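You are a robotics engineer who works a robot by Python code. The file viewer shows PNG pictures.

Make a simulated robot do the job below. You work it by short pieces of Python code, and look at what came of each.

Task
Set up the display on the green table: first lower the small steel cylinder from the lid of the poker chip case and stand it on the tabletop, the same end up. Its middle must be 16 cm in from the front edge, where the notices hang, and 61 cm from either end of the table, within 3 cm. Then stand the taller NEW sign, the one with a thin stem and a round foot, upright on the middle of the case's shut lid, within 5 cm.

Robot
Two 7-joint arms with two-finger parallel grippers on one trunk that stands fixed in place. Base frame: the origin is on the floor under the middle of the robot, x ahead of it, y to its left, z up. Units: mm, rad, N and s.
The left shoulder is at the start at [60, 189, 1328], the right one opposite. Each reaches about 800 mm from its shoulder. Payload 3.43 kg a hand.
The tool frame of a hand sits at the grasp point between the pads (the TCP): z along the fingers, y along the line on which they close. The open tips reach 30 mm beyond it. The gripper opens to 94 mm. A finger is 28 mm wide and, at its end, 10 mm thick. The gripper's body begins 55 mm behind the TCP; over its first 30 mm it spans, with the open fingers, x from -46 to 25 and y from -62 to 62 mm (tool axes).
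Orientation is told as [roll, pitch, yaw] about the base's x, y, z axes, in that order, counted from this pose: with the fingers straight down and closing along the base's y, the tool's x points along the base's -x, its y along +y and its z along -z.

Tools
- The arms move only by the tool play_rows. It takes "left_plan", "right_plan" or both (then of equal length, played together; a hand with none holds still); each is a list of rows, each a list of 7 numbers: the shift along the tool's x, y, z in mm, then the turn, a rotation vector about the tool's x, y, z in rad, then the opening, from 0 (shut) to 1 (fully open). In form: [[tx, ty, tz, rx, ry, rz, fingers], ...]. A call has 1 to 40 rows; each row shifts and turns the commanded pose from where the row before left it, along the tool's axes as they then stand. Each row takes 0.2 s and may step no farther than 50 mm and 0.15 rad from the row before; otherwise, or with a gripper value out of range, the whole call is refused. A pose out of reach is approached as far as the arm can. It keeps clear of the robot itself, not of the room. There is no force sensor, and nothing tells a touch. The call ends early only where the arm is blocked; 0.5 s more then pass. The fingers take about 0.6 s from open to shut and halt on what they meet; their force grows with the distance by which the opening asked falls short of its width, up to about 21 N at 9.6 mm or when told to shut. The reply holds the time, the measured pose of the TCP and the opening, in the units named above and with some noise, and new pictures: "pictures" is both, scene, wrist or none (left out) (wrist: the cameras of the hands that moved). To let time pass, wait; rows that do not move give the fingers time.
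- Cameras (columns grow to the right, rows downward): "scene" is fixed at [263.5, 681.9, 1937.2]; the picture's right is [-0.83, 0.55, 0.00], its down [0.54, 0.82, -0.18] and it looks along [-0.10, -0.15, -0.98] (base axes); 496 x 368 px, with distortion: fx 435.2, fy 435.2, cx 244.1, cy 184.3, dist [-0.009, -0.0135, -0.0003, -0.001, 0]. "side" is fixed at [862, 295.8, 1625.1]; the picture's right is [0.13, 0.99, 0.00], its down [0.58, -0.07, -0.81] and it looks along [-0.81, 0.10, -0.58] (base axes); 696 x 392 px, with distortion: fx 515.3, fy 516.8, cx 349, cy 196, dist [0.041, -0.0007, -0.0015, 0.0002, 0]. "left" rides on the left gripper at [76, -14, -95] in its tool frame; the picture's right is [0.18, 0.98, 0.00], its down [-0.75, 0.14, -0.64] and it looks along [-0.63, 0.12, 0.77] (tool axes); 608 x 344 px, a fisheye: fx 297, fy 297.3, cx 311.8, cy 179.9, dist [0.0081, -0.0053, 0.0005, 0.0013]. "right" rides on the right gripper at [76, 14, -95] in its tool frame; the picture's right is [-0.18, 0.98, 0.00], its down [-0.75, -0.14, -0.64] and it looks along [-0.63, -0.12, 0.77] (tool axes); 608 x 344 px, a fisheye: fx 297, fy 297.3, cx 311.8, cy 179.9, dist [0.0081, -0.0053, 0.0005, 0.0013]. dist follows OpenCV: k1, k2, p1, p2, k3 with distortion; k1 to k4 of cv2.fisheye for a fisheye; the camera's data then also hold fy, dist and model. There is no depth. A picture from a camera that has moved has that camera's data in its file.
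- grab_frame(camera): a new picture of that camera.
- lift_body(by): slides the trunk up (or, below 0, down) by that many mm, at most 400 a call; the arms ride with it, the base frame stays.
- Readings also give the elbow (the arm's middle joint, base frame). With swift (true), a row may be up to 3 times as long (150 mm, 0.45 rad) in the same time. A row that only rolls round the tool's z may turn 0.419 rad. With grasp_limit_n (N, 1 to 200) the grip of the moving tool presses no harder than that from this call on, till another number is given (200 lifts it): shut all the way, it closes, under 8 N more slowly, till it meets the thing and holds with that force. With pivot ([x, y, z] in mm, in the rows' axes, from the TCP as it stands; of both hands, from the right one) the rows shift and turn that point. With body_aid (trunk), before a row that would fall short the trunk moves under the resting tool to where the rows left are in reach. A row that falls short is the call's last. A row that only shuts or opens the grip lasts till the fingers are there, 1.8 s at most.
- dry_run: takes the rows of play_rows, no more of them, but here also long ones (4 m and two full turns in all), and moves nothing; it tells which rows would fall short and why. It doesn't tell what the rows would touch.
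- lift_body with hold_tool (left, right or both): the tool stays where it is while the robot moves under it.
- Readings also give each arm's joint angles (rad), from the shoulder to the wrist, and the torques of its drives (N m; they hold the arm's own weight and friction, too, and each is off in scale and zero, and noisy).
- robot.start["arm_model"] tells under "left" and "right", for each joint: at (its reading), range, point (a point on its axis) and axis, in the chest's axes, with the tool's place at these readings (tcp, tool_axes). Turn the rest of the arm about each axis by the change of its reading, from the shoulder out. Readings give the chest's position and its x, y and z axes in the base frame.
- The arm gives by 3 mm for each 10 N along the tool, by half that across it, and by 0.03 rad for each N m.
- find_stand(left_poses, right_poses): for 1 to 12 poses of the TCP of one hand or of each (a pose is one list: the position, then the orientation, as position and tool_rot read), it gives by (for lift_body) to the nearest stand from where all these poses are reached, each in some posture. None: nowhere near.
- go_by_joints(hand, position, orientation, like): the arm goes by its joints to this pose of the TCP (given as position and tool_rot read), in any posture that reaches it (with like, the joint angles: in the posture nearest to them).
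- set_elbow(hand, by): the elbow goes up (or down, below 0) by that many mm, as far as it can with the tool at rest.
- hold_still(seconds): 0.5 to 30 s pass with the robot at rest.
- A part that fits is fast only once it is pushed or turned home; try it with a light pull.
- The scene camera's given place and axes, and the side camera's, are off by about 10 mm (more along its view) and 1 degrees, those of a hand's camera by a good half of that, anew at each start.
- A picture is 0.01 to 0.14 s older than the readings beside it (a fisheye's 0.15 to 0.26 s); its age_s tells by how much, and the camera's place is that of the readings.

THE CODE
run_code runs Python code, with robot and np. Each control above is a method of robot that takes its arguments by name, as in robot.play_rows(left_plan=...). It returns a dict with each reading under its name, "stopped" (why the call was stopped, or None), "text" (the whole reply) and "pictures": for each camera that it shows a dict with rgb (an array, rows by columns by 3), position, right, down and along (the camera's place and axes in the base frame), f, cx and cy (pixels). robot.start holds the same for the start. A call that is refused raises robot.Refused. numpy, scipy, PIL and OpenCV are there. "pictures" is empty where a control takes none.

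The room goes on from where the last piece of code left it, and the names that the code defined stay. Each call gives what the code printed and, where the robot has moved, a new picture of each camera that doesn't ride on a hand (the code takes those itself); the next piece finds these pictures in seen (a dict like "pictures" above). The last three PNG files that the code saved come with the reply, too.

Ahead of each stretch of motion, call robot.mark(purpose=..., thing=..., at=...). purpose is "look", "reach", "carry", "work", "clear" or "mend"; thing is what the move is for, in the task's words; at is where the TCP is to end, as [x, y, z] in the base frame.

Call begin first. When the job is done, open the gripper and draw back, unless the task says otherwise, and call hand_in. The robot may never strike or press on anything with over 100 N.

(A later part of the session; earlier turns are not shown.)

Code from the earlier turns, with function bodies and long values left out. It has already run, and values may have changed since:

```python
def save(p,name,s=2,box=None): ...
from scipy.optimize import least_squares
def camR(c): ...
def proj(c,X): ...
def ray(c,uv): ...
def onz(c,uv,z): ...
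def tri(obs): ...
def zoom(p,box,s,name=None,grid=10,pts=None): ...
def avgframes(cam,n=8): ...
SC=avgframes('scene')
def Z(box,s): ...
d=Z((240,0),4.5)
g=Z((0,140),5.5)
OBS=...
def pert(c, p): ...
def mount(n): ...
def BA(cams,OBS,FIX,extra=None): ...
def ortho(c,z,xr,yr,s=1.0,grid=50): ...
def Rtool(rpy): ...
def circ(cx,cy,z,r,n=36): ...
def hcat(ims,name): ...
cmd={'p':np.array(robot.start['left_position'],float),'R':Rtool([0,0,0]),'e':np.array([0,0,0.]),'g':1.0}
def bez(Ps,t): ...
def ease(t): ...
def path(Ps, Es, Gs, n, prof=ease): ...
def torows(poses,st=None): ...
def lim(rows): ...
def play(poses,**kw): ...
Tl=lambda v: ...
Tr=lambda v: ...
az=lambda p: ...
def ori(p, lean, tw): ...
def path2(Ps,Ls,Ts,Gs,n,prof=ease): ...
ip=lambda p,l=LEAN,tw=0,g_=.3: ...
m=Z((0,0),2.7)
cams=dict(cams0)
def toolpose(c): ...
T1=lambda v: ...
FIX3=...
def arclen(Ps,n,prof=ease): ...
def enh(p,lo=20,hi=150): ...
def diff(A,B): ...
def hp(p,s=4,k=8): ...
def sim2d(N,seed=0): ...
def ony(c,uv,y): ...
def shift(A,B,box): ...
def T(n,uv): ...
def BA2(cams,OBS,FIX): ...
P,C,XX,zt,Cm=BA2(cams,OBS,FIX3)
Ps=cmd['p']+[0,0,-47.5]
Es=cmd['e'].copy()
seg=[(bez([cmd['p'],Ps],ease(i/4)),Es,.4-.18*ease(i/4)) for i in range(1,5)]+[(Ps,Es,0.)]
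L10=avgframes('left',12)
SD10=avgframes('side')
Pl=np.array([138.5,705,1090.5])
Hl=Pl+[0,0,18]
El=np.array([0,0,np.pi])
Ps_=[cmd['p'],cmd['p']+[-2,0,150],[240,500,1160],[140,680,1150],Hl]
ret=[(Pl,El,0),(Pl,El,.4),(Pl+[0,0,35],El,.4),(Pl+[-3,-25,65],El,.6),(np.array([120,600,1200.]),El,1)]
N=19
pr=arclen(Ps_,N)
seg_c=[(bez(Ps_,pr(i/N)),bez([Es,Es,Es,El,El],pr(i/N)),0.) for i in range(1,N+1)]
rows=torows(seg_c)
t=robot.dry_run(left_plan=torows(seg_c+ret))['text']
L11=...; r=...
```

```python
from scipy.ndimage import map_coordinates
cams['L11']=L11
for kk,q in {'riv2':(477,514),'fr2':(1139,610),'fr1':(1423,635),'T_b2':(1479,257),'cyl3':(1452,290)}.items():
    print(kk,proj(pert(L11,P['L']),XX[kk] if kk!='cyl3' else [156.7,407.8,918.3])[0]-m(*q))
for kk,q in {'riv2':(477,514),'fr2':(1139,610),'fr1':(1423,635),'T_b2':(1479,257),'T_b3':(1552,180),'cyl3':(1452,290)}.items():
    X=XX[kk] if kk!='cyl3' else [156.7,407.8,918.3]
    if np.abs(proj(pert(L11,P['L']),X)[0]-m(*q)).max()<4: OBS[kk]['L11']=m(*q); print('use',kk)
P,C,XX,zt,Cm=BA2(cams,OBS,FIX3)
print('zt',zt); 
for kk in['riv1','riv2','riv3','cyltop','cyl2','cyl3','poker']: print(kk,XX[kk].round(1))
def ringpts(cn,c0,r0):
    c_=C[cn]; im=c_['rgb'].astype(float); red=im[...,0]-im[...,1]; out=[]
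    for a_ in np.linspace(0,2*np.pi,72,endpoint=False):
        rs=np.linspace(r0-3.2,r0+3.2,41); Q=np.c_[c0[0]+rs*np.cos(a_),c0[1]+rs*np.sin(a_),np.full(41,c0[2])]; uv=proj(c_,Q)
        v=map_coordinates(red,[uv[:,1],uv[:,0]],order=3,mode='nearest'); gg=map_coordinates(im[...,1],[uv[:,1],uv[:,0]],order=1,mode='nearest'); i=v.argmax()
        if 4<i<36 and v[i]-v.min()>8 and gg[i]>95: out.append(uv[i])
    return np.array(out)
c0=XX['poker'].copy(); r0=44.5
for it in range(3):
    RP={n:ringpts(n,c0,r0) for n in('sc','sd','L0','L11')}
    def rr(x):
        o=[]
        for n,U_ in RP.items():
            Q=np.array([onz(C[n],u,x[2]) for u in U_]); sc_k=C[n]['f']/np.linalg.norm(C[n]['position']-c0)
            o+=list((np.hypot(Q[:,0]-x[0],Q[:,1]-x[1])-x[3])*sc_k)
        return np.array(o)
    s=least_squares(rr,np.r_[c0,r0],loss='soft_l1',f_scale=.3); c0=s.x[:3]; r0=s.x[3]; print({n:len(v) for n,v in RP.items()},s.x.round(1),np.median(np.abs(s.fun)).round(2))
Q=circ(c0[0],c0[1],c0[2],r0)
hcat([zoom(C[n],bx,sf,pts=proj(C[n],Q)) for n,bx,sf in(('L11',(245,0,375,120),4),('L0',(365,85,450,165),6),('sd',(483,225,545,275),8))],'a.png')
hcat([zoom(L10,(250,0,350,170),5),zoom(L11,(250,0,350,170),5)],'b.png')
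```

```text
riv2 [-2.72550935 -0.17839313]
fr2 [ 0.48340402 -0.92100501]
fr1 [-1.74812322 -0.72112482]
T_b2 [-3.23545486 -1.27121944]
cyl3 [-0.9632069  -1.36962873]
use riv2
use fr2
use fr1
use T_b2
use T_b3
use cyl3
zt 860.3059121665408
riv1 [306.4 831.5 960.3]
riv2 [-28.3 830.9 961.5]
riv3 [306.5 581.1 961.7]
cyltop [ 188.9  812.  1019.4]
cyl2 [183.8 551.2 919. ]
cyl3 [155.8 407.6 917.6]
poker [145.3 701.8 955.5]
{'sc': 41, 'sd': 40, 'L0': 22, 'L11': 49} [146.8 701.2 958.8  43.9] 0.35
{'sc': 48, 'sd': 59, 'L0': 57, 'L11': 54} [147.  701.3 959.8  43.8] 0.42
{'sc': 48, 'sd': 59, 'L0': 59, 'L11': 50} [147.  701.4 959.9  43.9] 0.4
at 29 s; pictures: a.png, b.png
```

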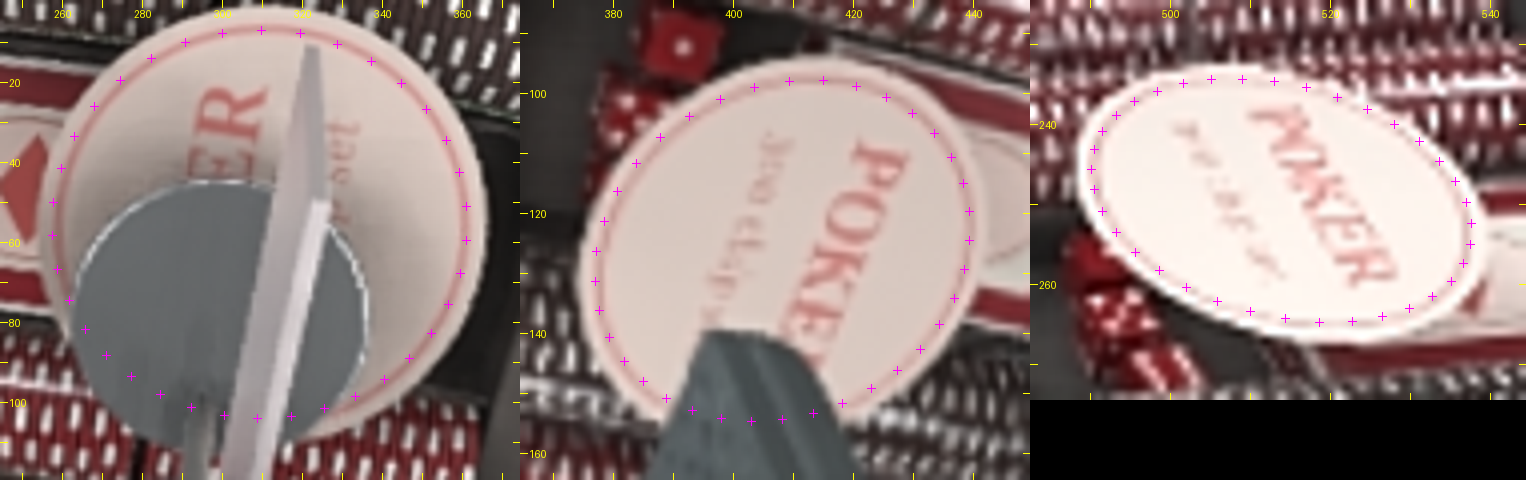

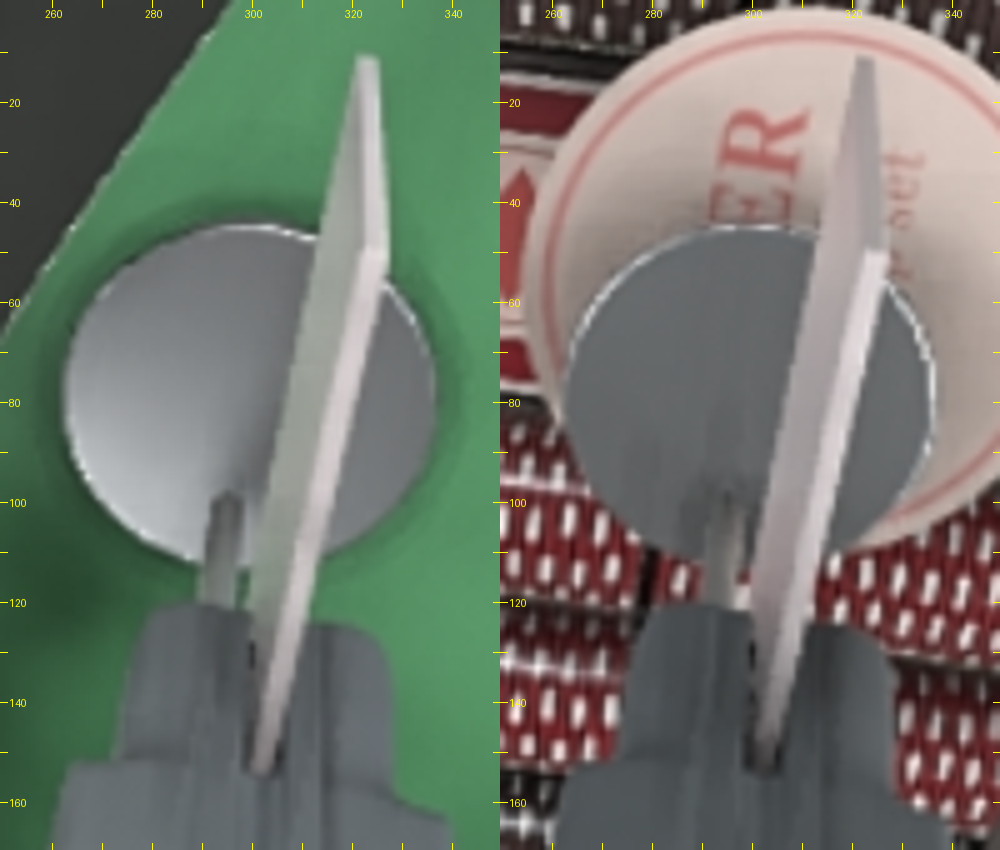

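```python
Pl=np.array([139.5,705,1088.4])
seg=[(bez([cmd['p'],Pl+[0,0,4],Pl],ease(i/4)),El,0.) for i in range(1,5)]
r=play(seg); r12=r
L12=avgframes('left',12); SD12=avgframes('side')
hcat([zoom(L11,(240,0,380,170),5.5),zoom(L12,(240,0,380,170),5.5)],'a.png'); zoom(SD12,(470,180,570,290),8,'b.png')
```

```text
(4, np.float64(8.6), np.float64(0.0))
stopped None
clock: 30.3
left_position: [137.3, 702.6, 1091.4]
left_tool_rot: [-0.002, 0.001, -3.137]
left_gripper_width: 1.8
left_joint angles: [1.422, 1.002, 0.115, 1.185, 0.002, 0.838, 1.721]
left_joint torques: [-0.16, -15.07, -8.67, -4.04, 0.07, -0.13, -0.16]
left_elbow: [103.1, 480.1, 1450.7]
right_position: [348.2, 32.6, 1223.1]
right_tool_rot: [-0.002, 0.001, 0.0]
right_gripper_width: 93.8
right_joint angles: [-0.651, 0.134, 0.508, 1.7, 0.0, 0.799, 0.651]
right_joint torques: [-0.52, -10.22, -6.27, -4.6, 0.12, 0.08, 0.1]
right_elbow: [171.4, -99.7, 1591.4]
left joints allow a turn about the tool's z of: [4.712, -1.222]
trunk travel left (down, up): [-900.0, 90.0]
chest position: [0.3, 2.6, 1326.8]
chest axes: [[1.0, 0.0, -0.0005], [0.0, 1.0, -0.0019], [0.0005, 0.0019, 1.0]]
cmd [ 139.5  705.  1088.4] [0.    0.    3.142]
at 30 s; pictures: scene, side, a.png, b.png
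```

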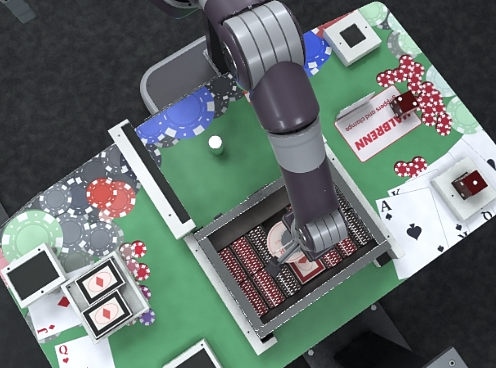

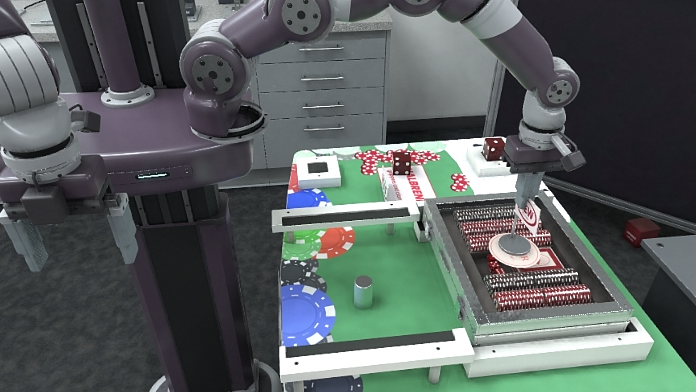

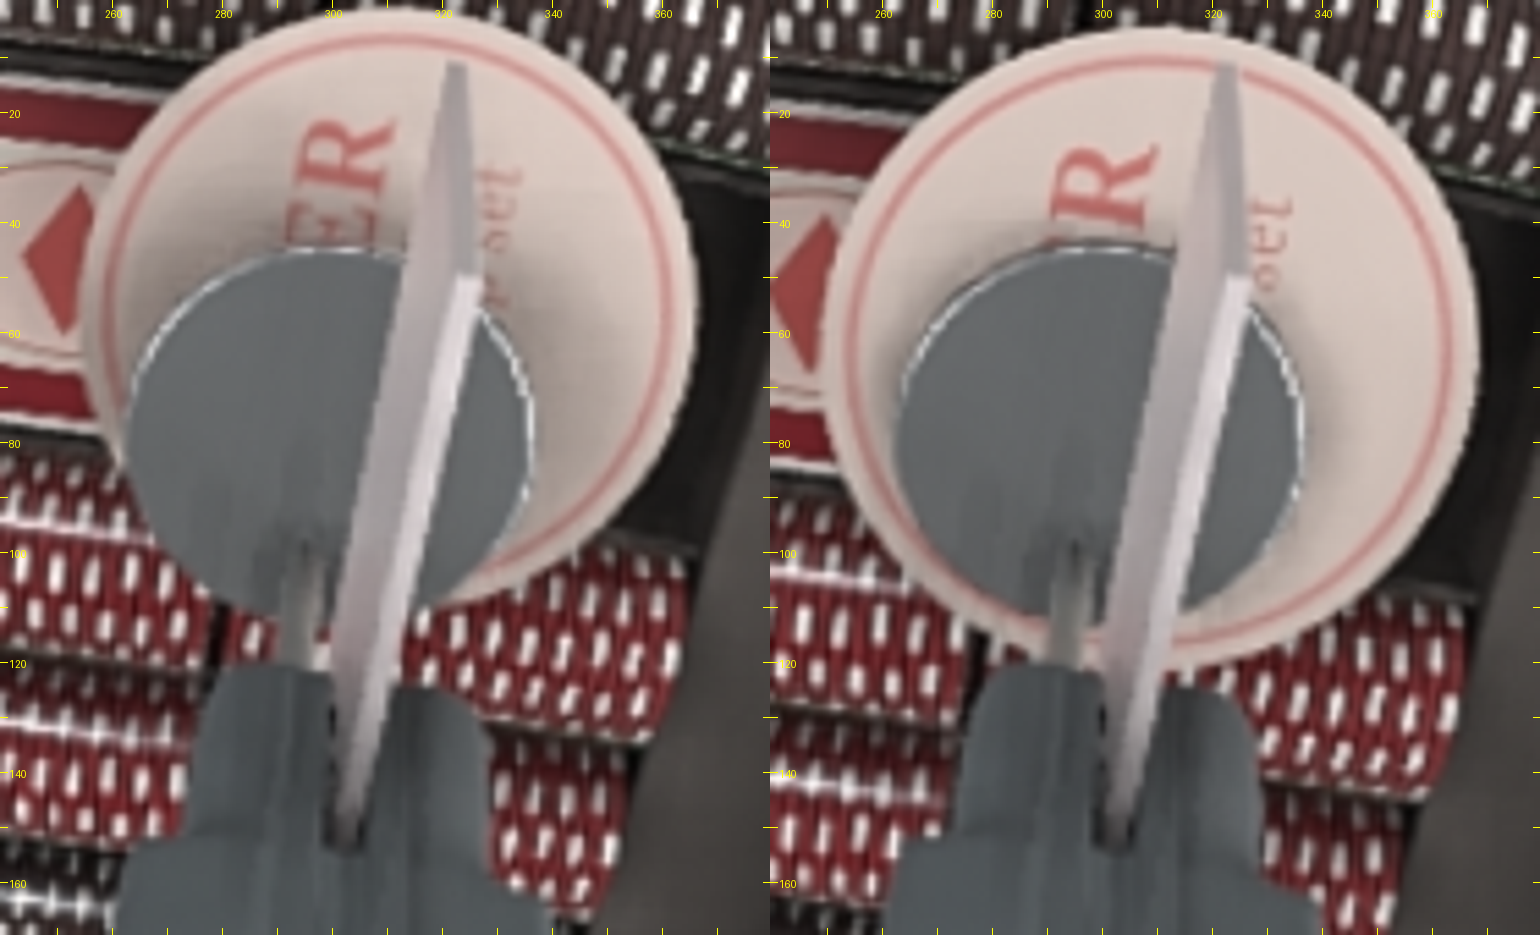

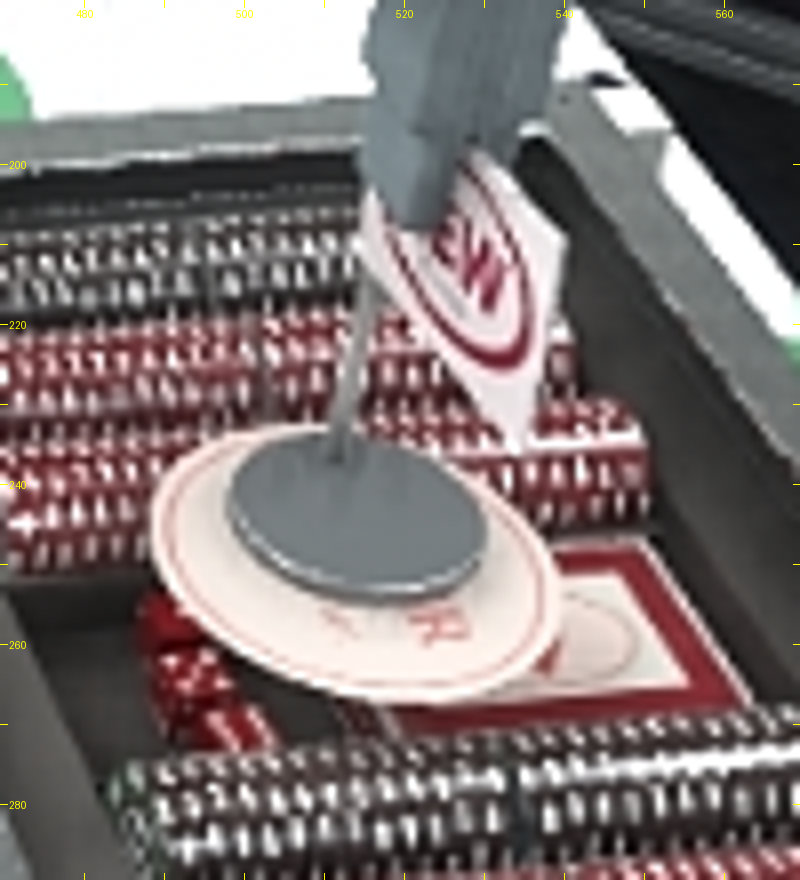

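```python
Pe=np.array([118,590,1200.]); Ps_=[Pl,Pl+[0,0,80],[134,680,1180],Pe]; N=9; pr=arclen(Ps_,N)
seg=[(Pl,El,.42)]+[(bez(Ps_,pr(i/N)),El,.42+.58*ease(i/N)) for i in range(1,N+1)]
for q in seg: print(q[0].round(0),round(q[2]*94),end=' ')
rows=torows(seg); t=robot.dry_run(left_plan=rows)['text']; print(lim(rows),t)
if 'every row' in t:
    robot.mark(purpose='clear',thing='taller NEW sign',at=[float(x) for x in Pe])
    r=play(seg); r13=r
    L13=avgframes('left',12); SD13=avgframes('side'); SC13=avgframes('scene')
    zoom(L13,(0,0,608,344),2.5,'a.png'); zoom(SD13,(260,130,680,392),4,'b.png'); save(SC13,'c.png',3)
```

```text
[ 140.  705. 1088.] 39 [ 139.  705. 1094.] 41 [ 139.  704. 1110.] 46 [ 139.  700. 1134.] 53 [ 136.  687. 1161.] 62 [ 131.  662. 1179.] 71 [ 126.  634. 1189.] 80 [ 122.  611. 1195.] 88 [ 119.  595. 1199.] 92 [ 118.  590. 1200.] 94 (10, np.float64(31.7), np.float64(0.0)) every row is in reach
(10, np.float64(31.7), np.float64(0.0))
stopped None
clock: 33.0
left_position: [117.0, 586.6, 1201.7]
left_tool_rot: [-0.004, -0.001, -3.137]
left_gripper_width: 93.1
left_joint angles: [1.429, 0.422, 0.22, 1.735, -0.002, 0.761, 1.717]
left_joint torques: [0.49, -12.74, -7.76, -3.72, 0.13, -0.1, -0.17]
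left_elbow: [86.7, 375.2, 1583.0]
right_position: [348.2, 33.0, 1223.1]
right_tool_rot: [-0.002, 0.001, 0.0]
right_gripper_width: 93.8
right_joint angles: [-0.653, 0.134, 0.508, 1.698, 0.0, 0.801, 0.653]
right_joint torques: [-0.08, -10.83, -6.16, -4.38, 0.18, -0.02, 0.01]
right_elbow: [171.4, -99.7, 1591.4]
left joints allow a turn about the tool's z of: [4.712, -1.222]
trunk travel left (down, up): [-900.0, 90.0]
chest position: [0.4, 2.5, 1326.7]
chest axes: [[1.0, 0.0, -0.0005], [0.0, 1.0, -0.0018], [0.0005, 0.0018, 1.0]]
cmd [ 118.  590. 1200.] [0.    0.    3.142]
at 33 s; pictures: scene, side, a.png, b.png, c.png
```

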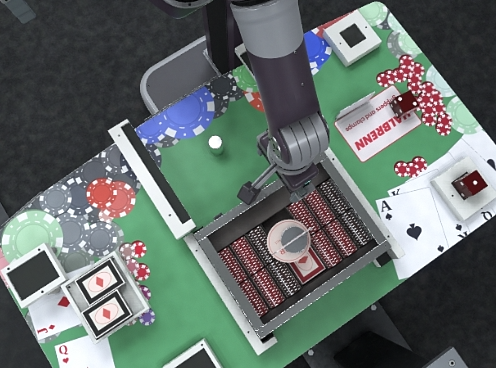

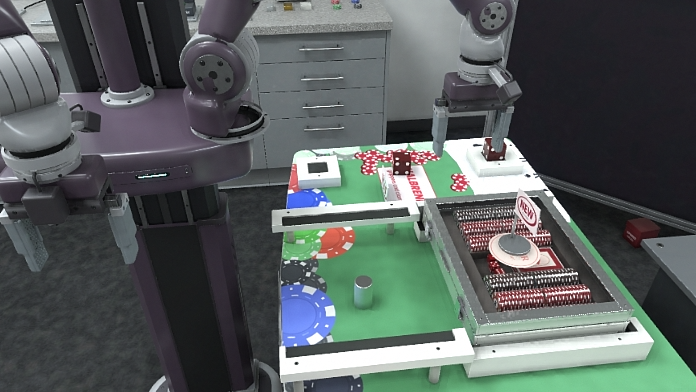

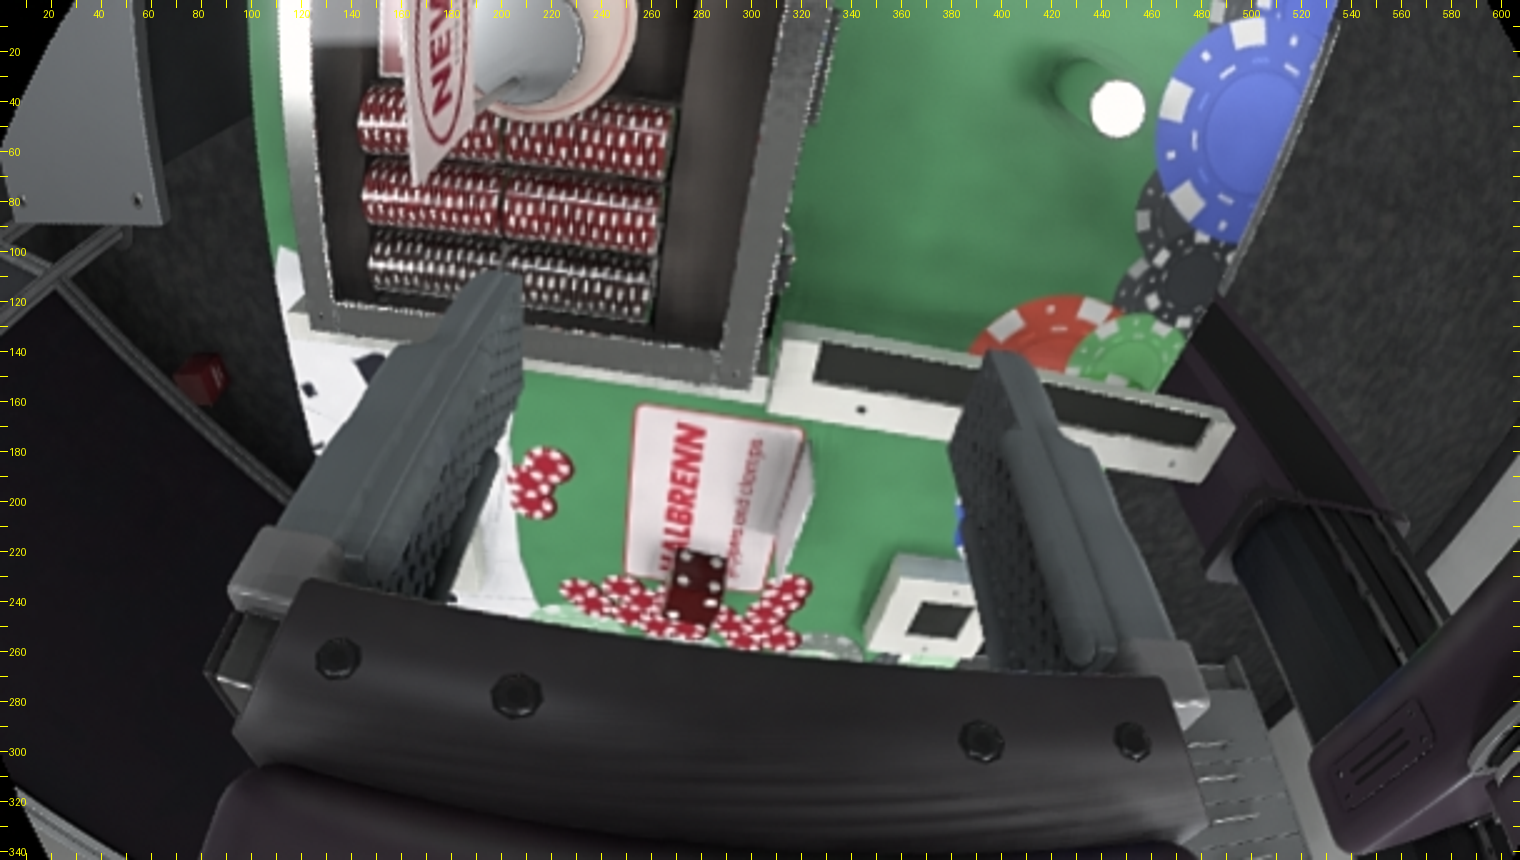

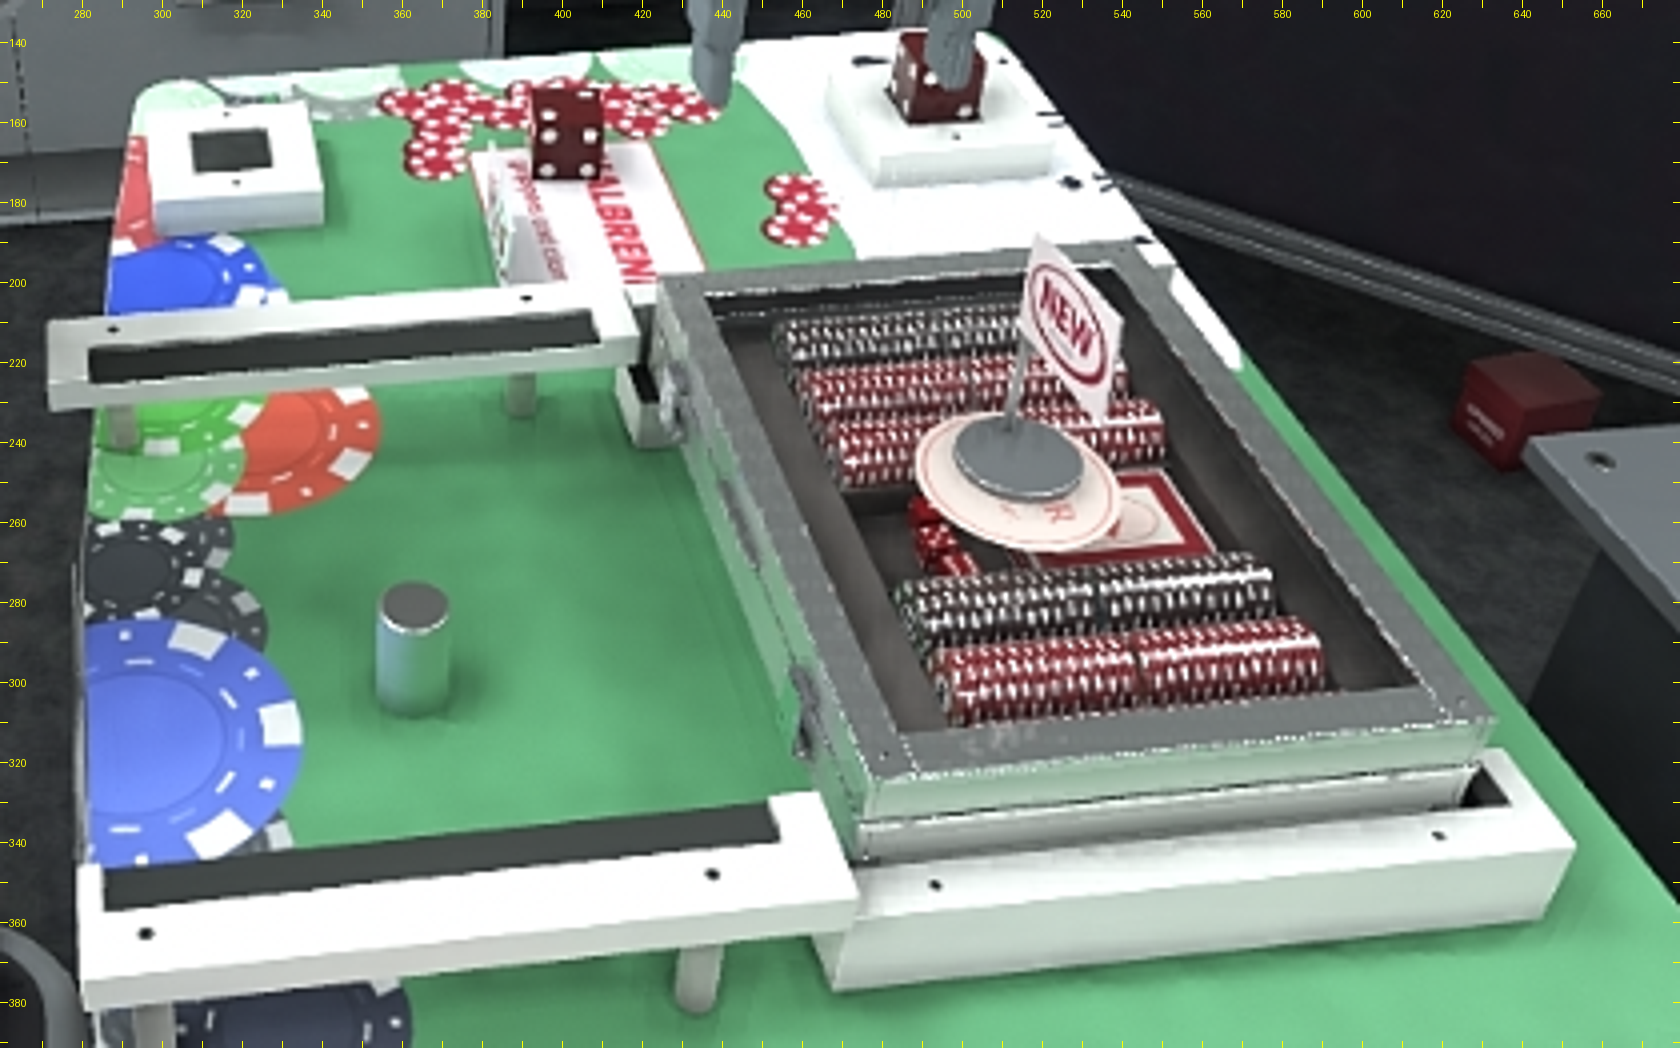

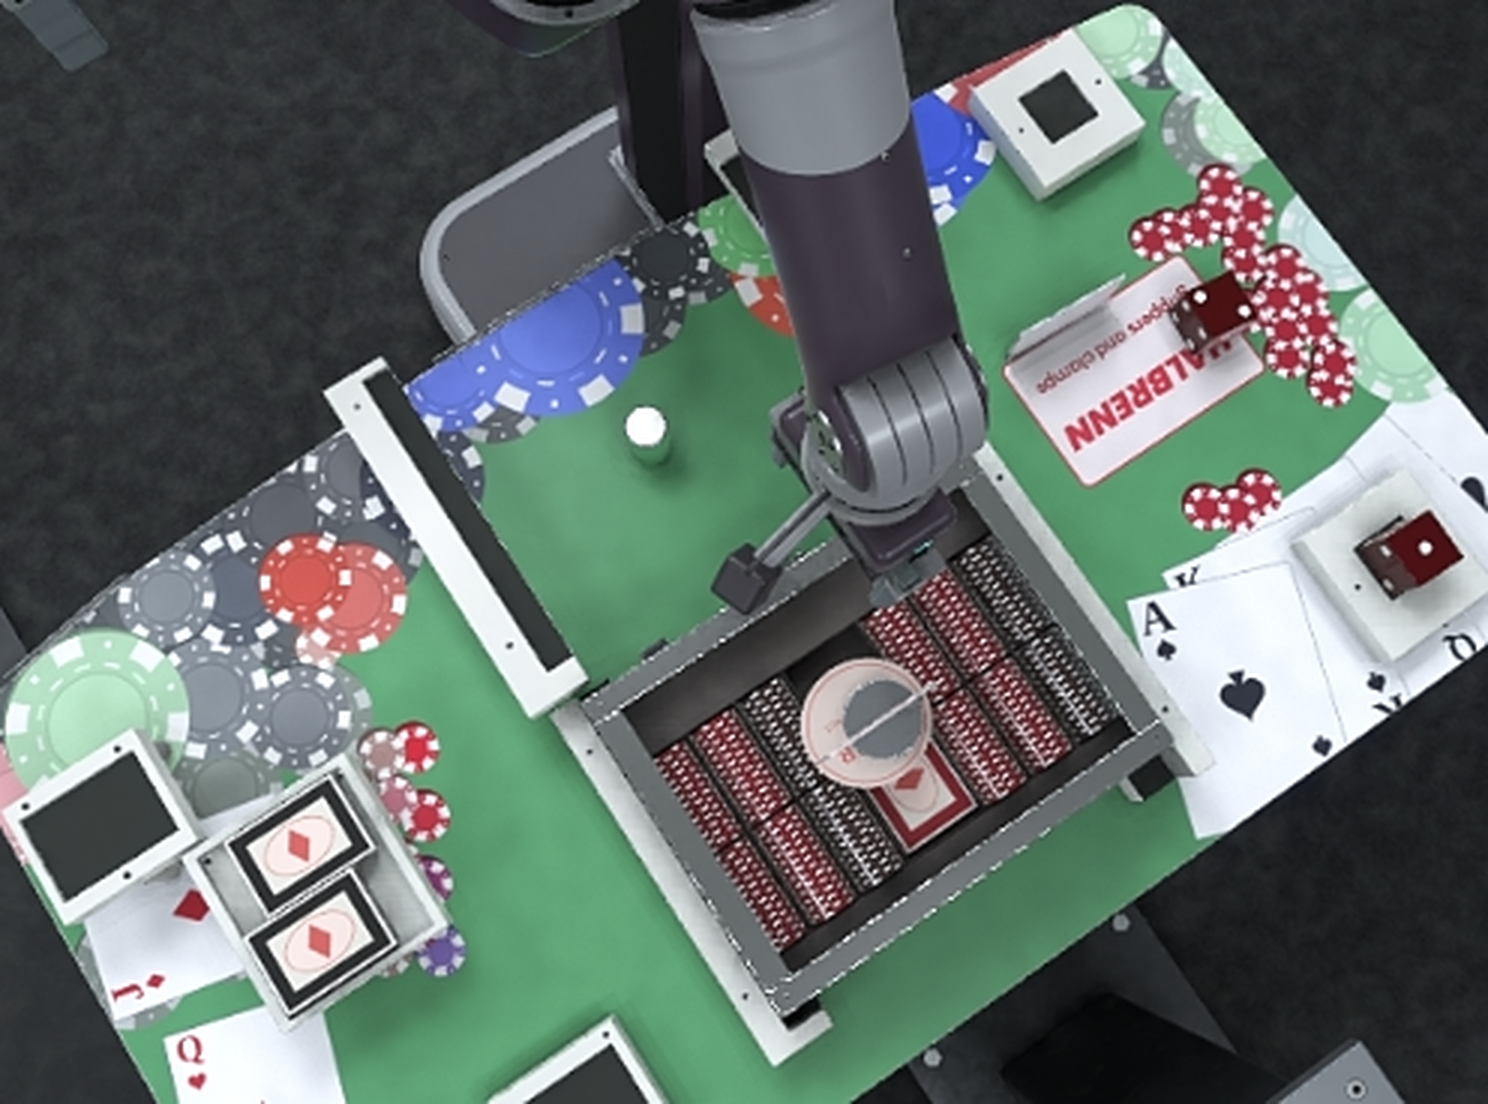

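```python
s3=Z((0,0),3); s4=Z((260,130),4); s25=Z((0,0),2.5); cL13=pert(L13,P['L'])
cy,e_=tri([(C['sc'],s3(645,426)),(C['sd'],s4(414,606)),(cL13,s25(1117,108))]); print('cylinder top',cy.round(1),e_)
ft,e_=tri([(C['sc'],s3(884,720)),(C['sd'],s4(1019,456))]); print('foot',ft.round(1),e_)
xe1=np.mean([T('sc',p)[0] for p in [g(55,835),g(150,1003),g(215,1120),g(285,1245)]]); xe0=np.mean([T('sc',p)[0] for p in [d(680,50),d(820,238),d(960,415),d(1140,640)]])
print('to ends',round(xe1-cy[0]),round(cy[0]-xe0),'to front',round(cy[1]-246))
mid=(XX['riv2']+XX['riv3'])/2; print('lid middle',mid.round(1),'foot off by',np.hypot(*(ft-mid)[:2]).round(1))
for nm,box in {'case':(220,245,270,310),'cards':(60,260,140,335),'die1':(388,85,422,120),'die2':(445,165,492,203),'small sign':(333,88,378,122)}.items(): print(nm,shift(SC,SC13,box))
```

```text
cylinder top [155.7 406.8 919.5] [array([ 0.2, -0.1]), array([-0.4, -0.3]), array([-0.3, -0.9])]
foot [135.  706.9 963. ] [array([-0. , -0.1]), array([0.1, 0. ])]
to ends 608 611 to front 161
lid middle [139.1 706.  961.6] foot off by 4.2
case (array([-0.002, -0.004], dtype=float32), 0.9997)
cards (array([-0.001, -0.   ], dtype=float32), 1.0)
die1 (array([ 0.002, -0.006], dtype=float32), 0.9999)
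die2 (array([0.006, 0.008], dtype=float32), 0.9999)
small sign (array([-0.011, -0.001], dtype=float32), 0.9934)
at 33 s; pictures: none, as the robot has not moved
```

Request:
hand_in()

```text
Handed in.
```

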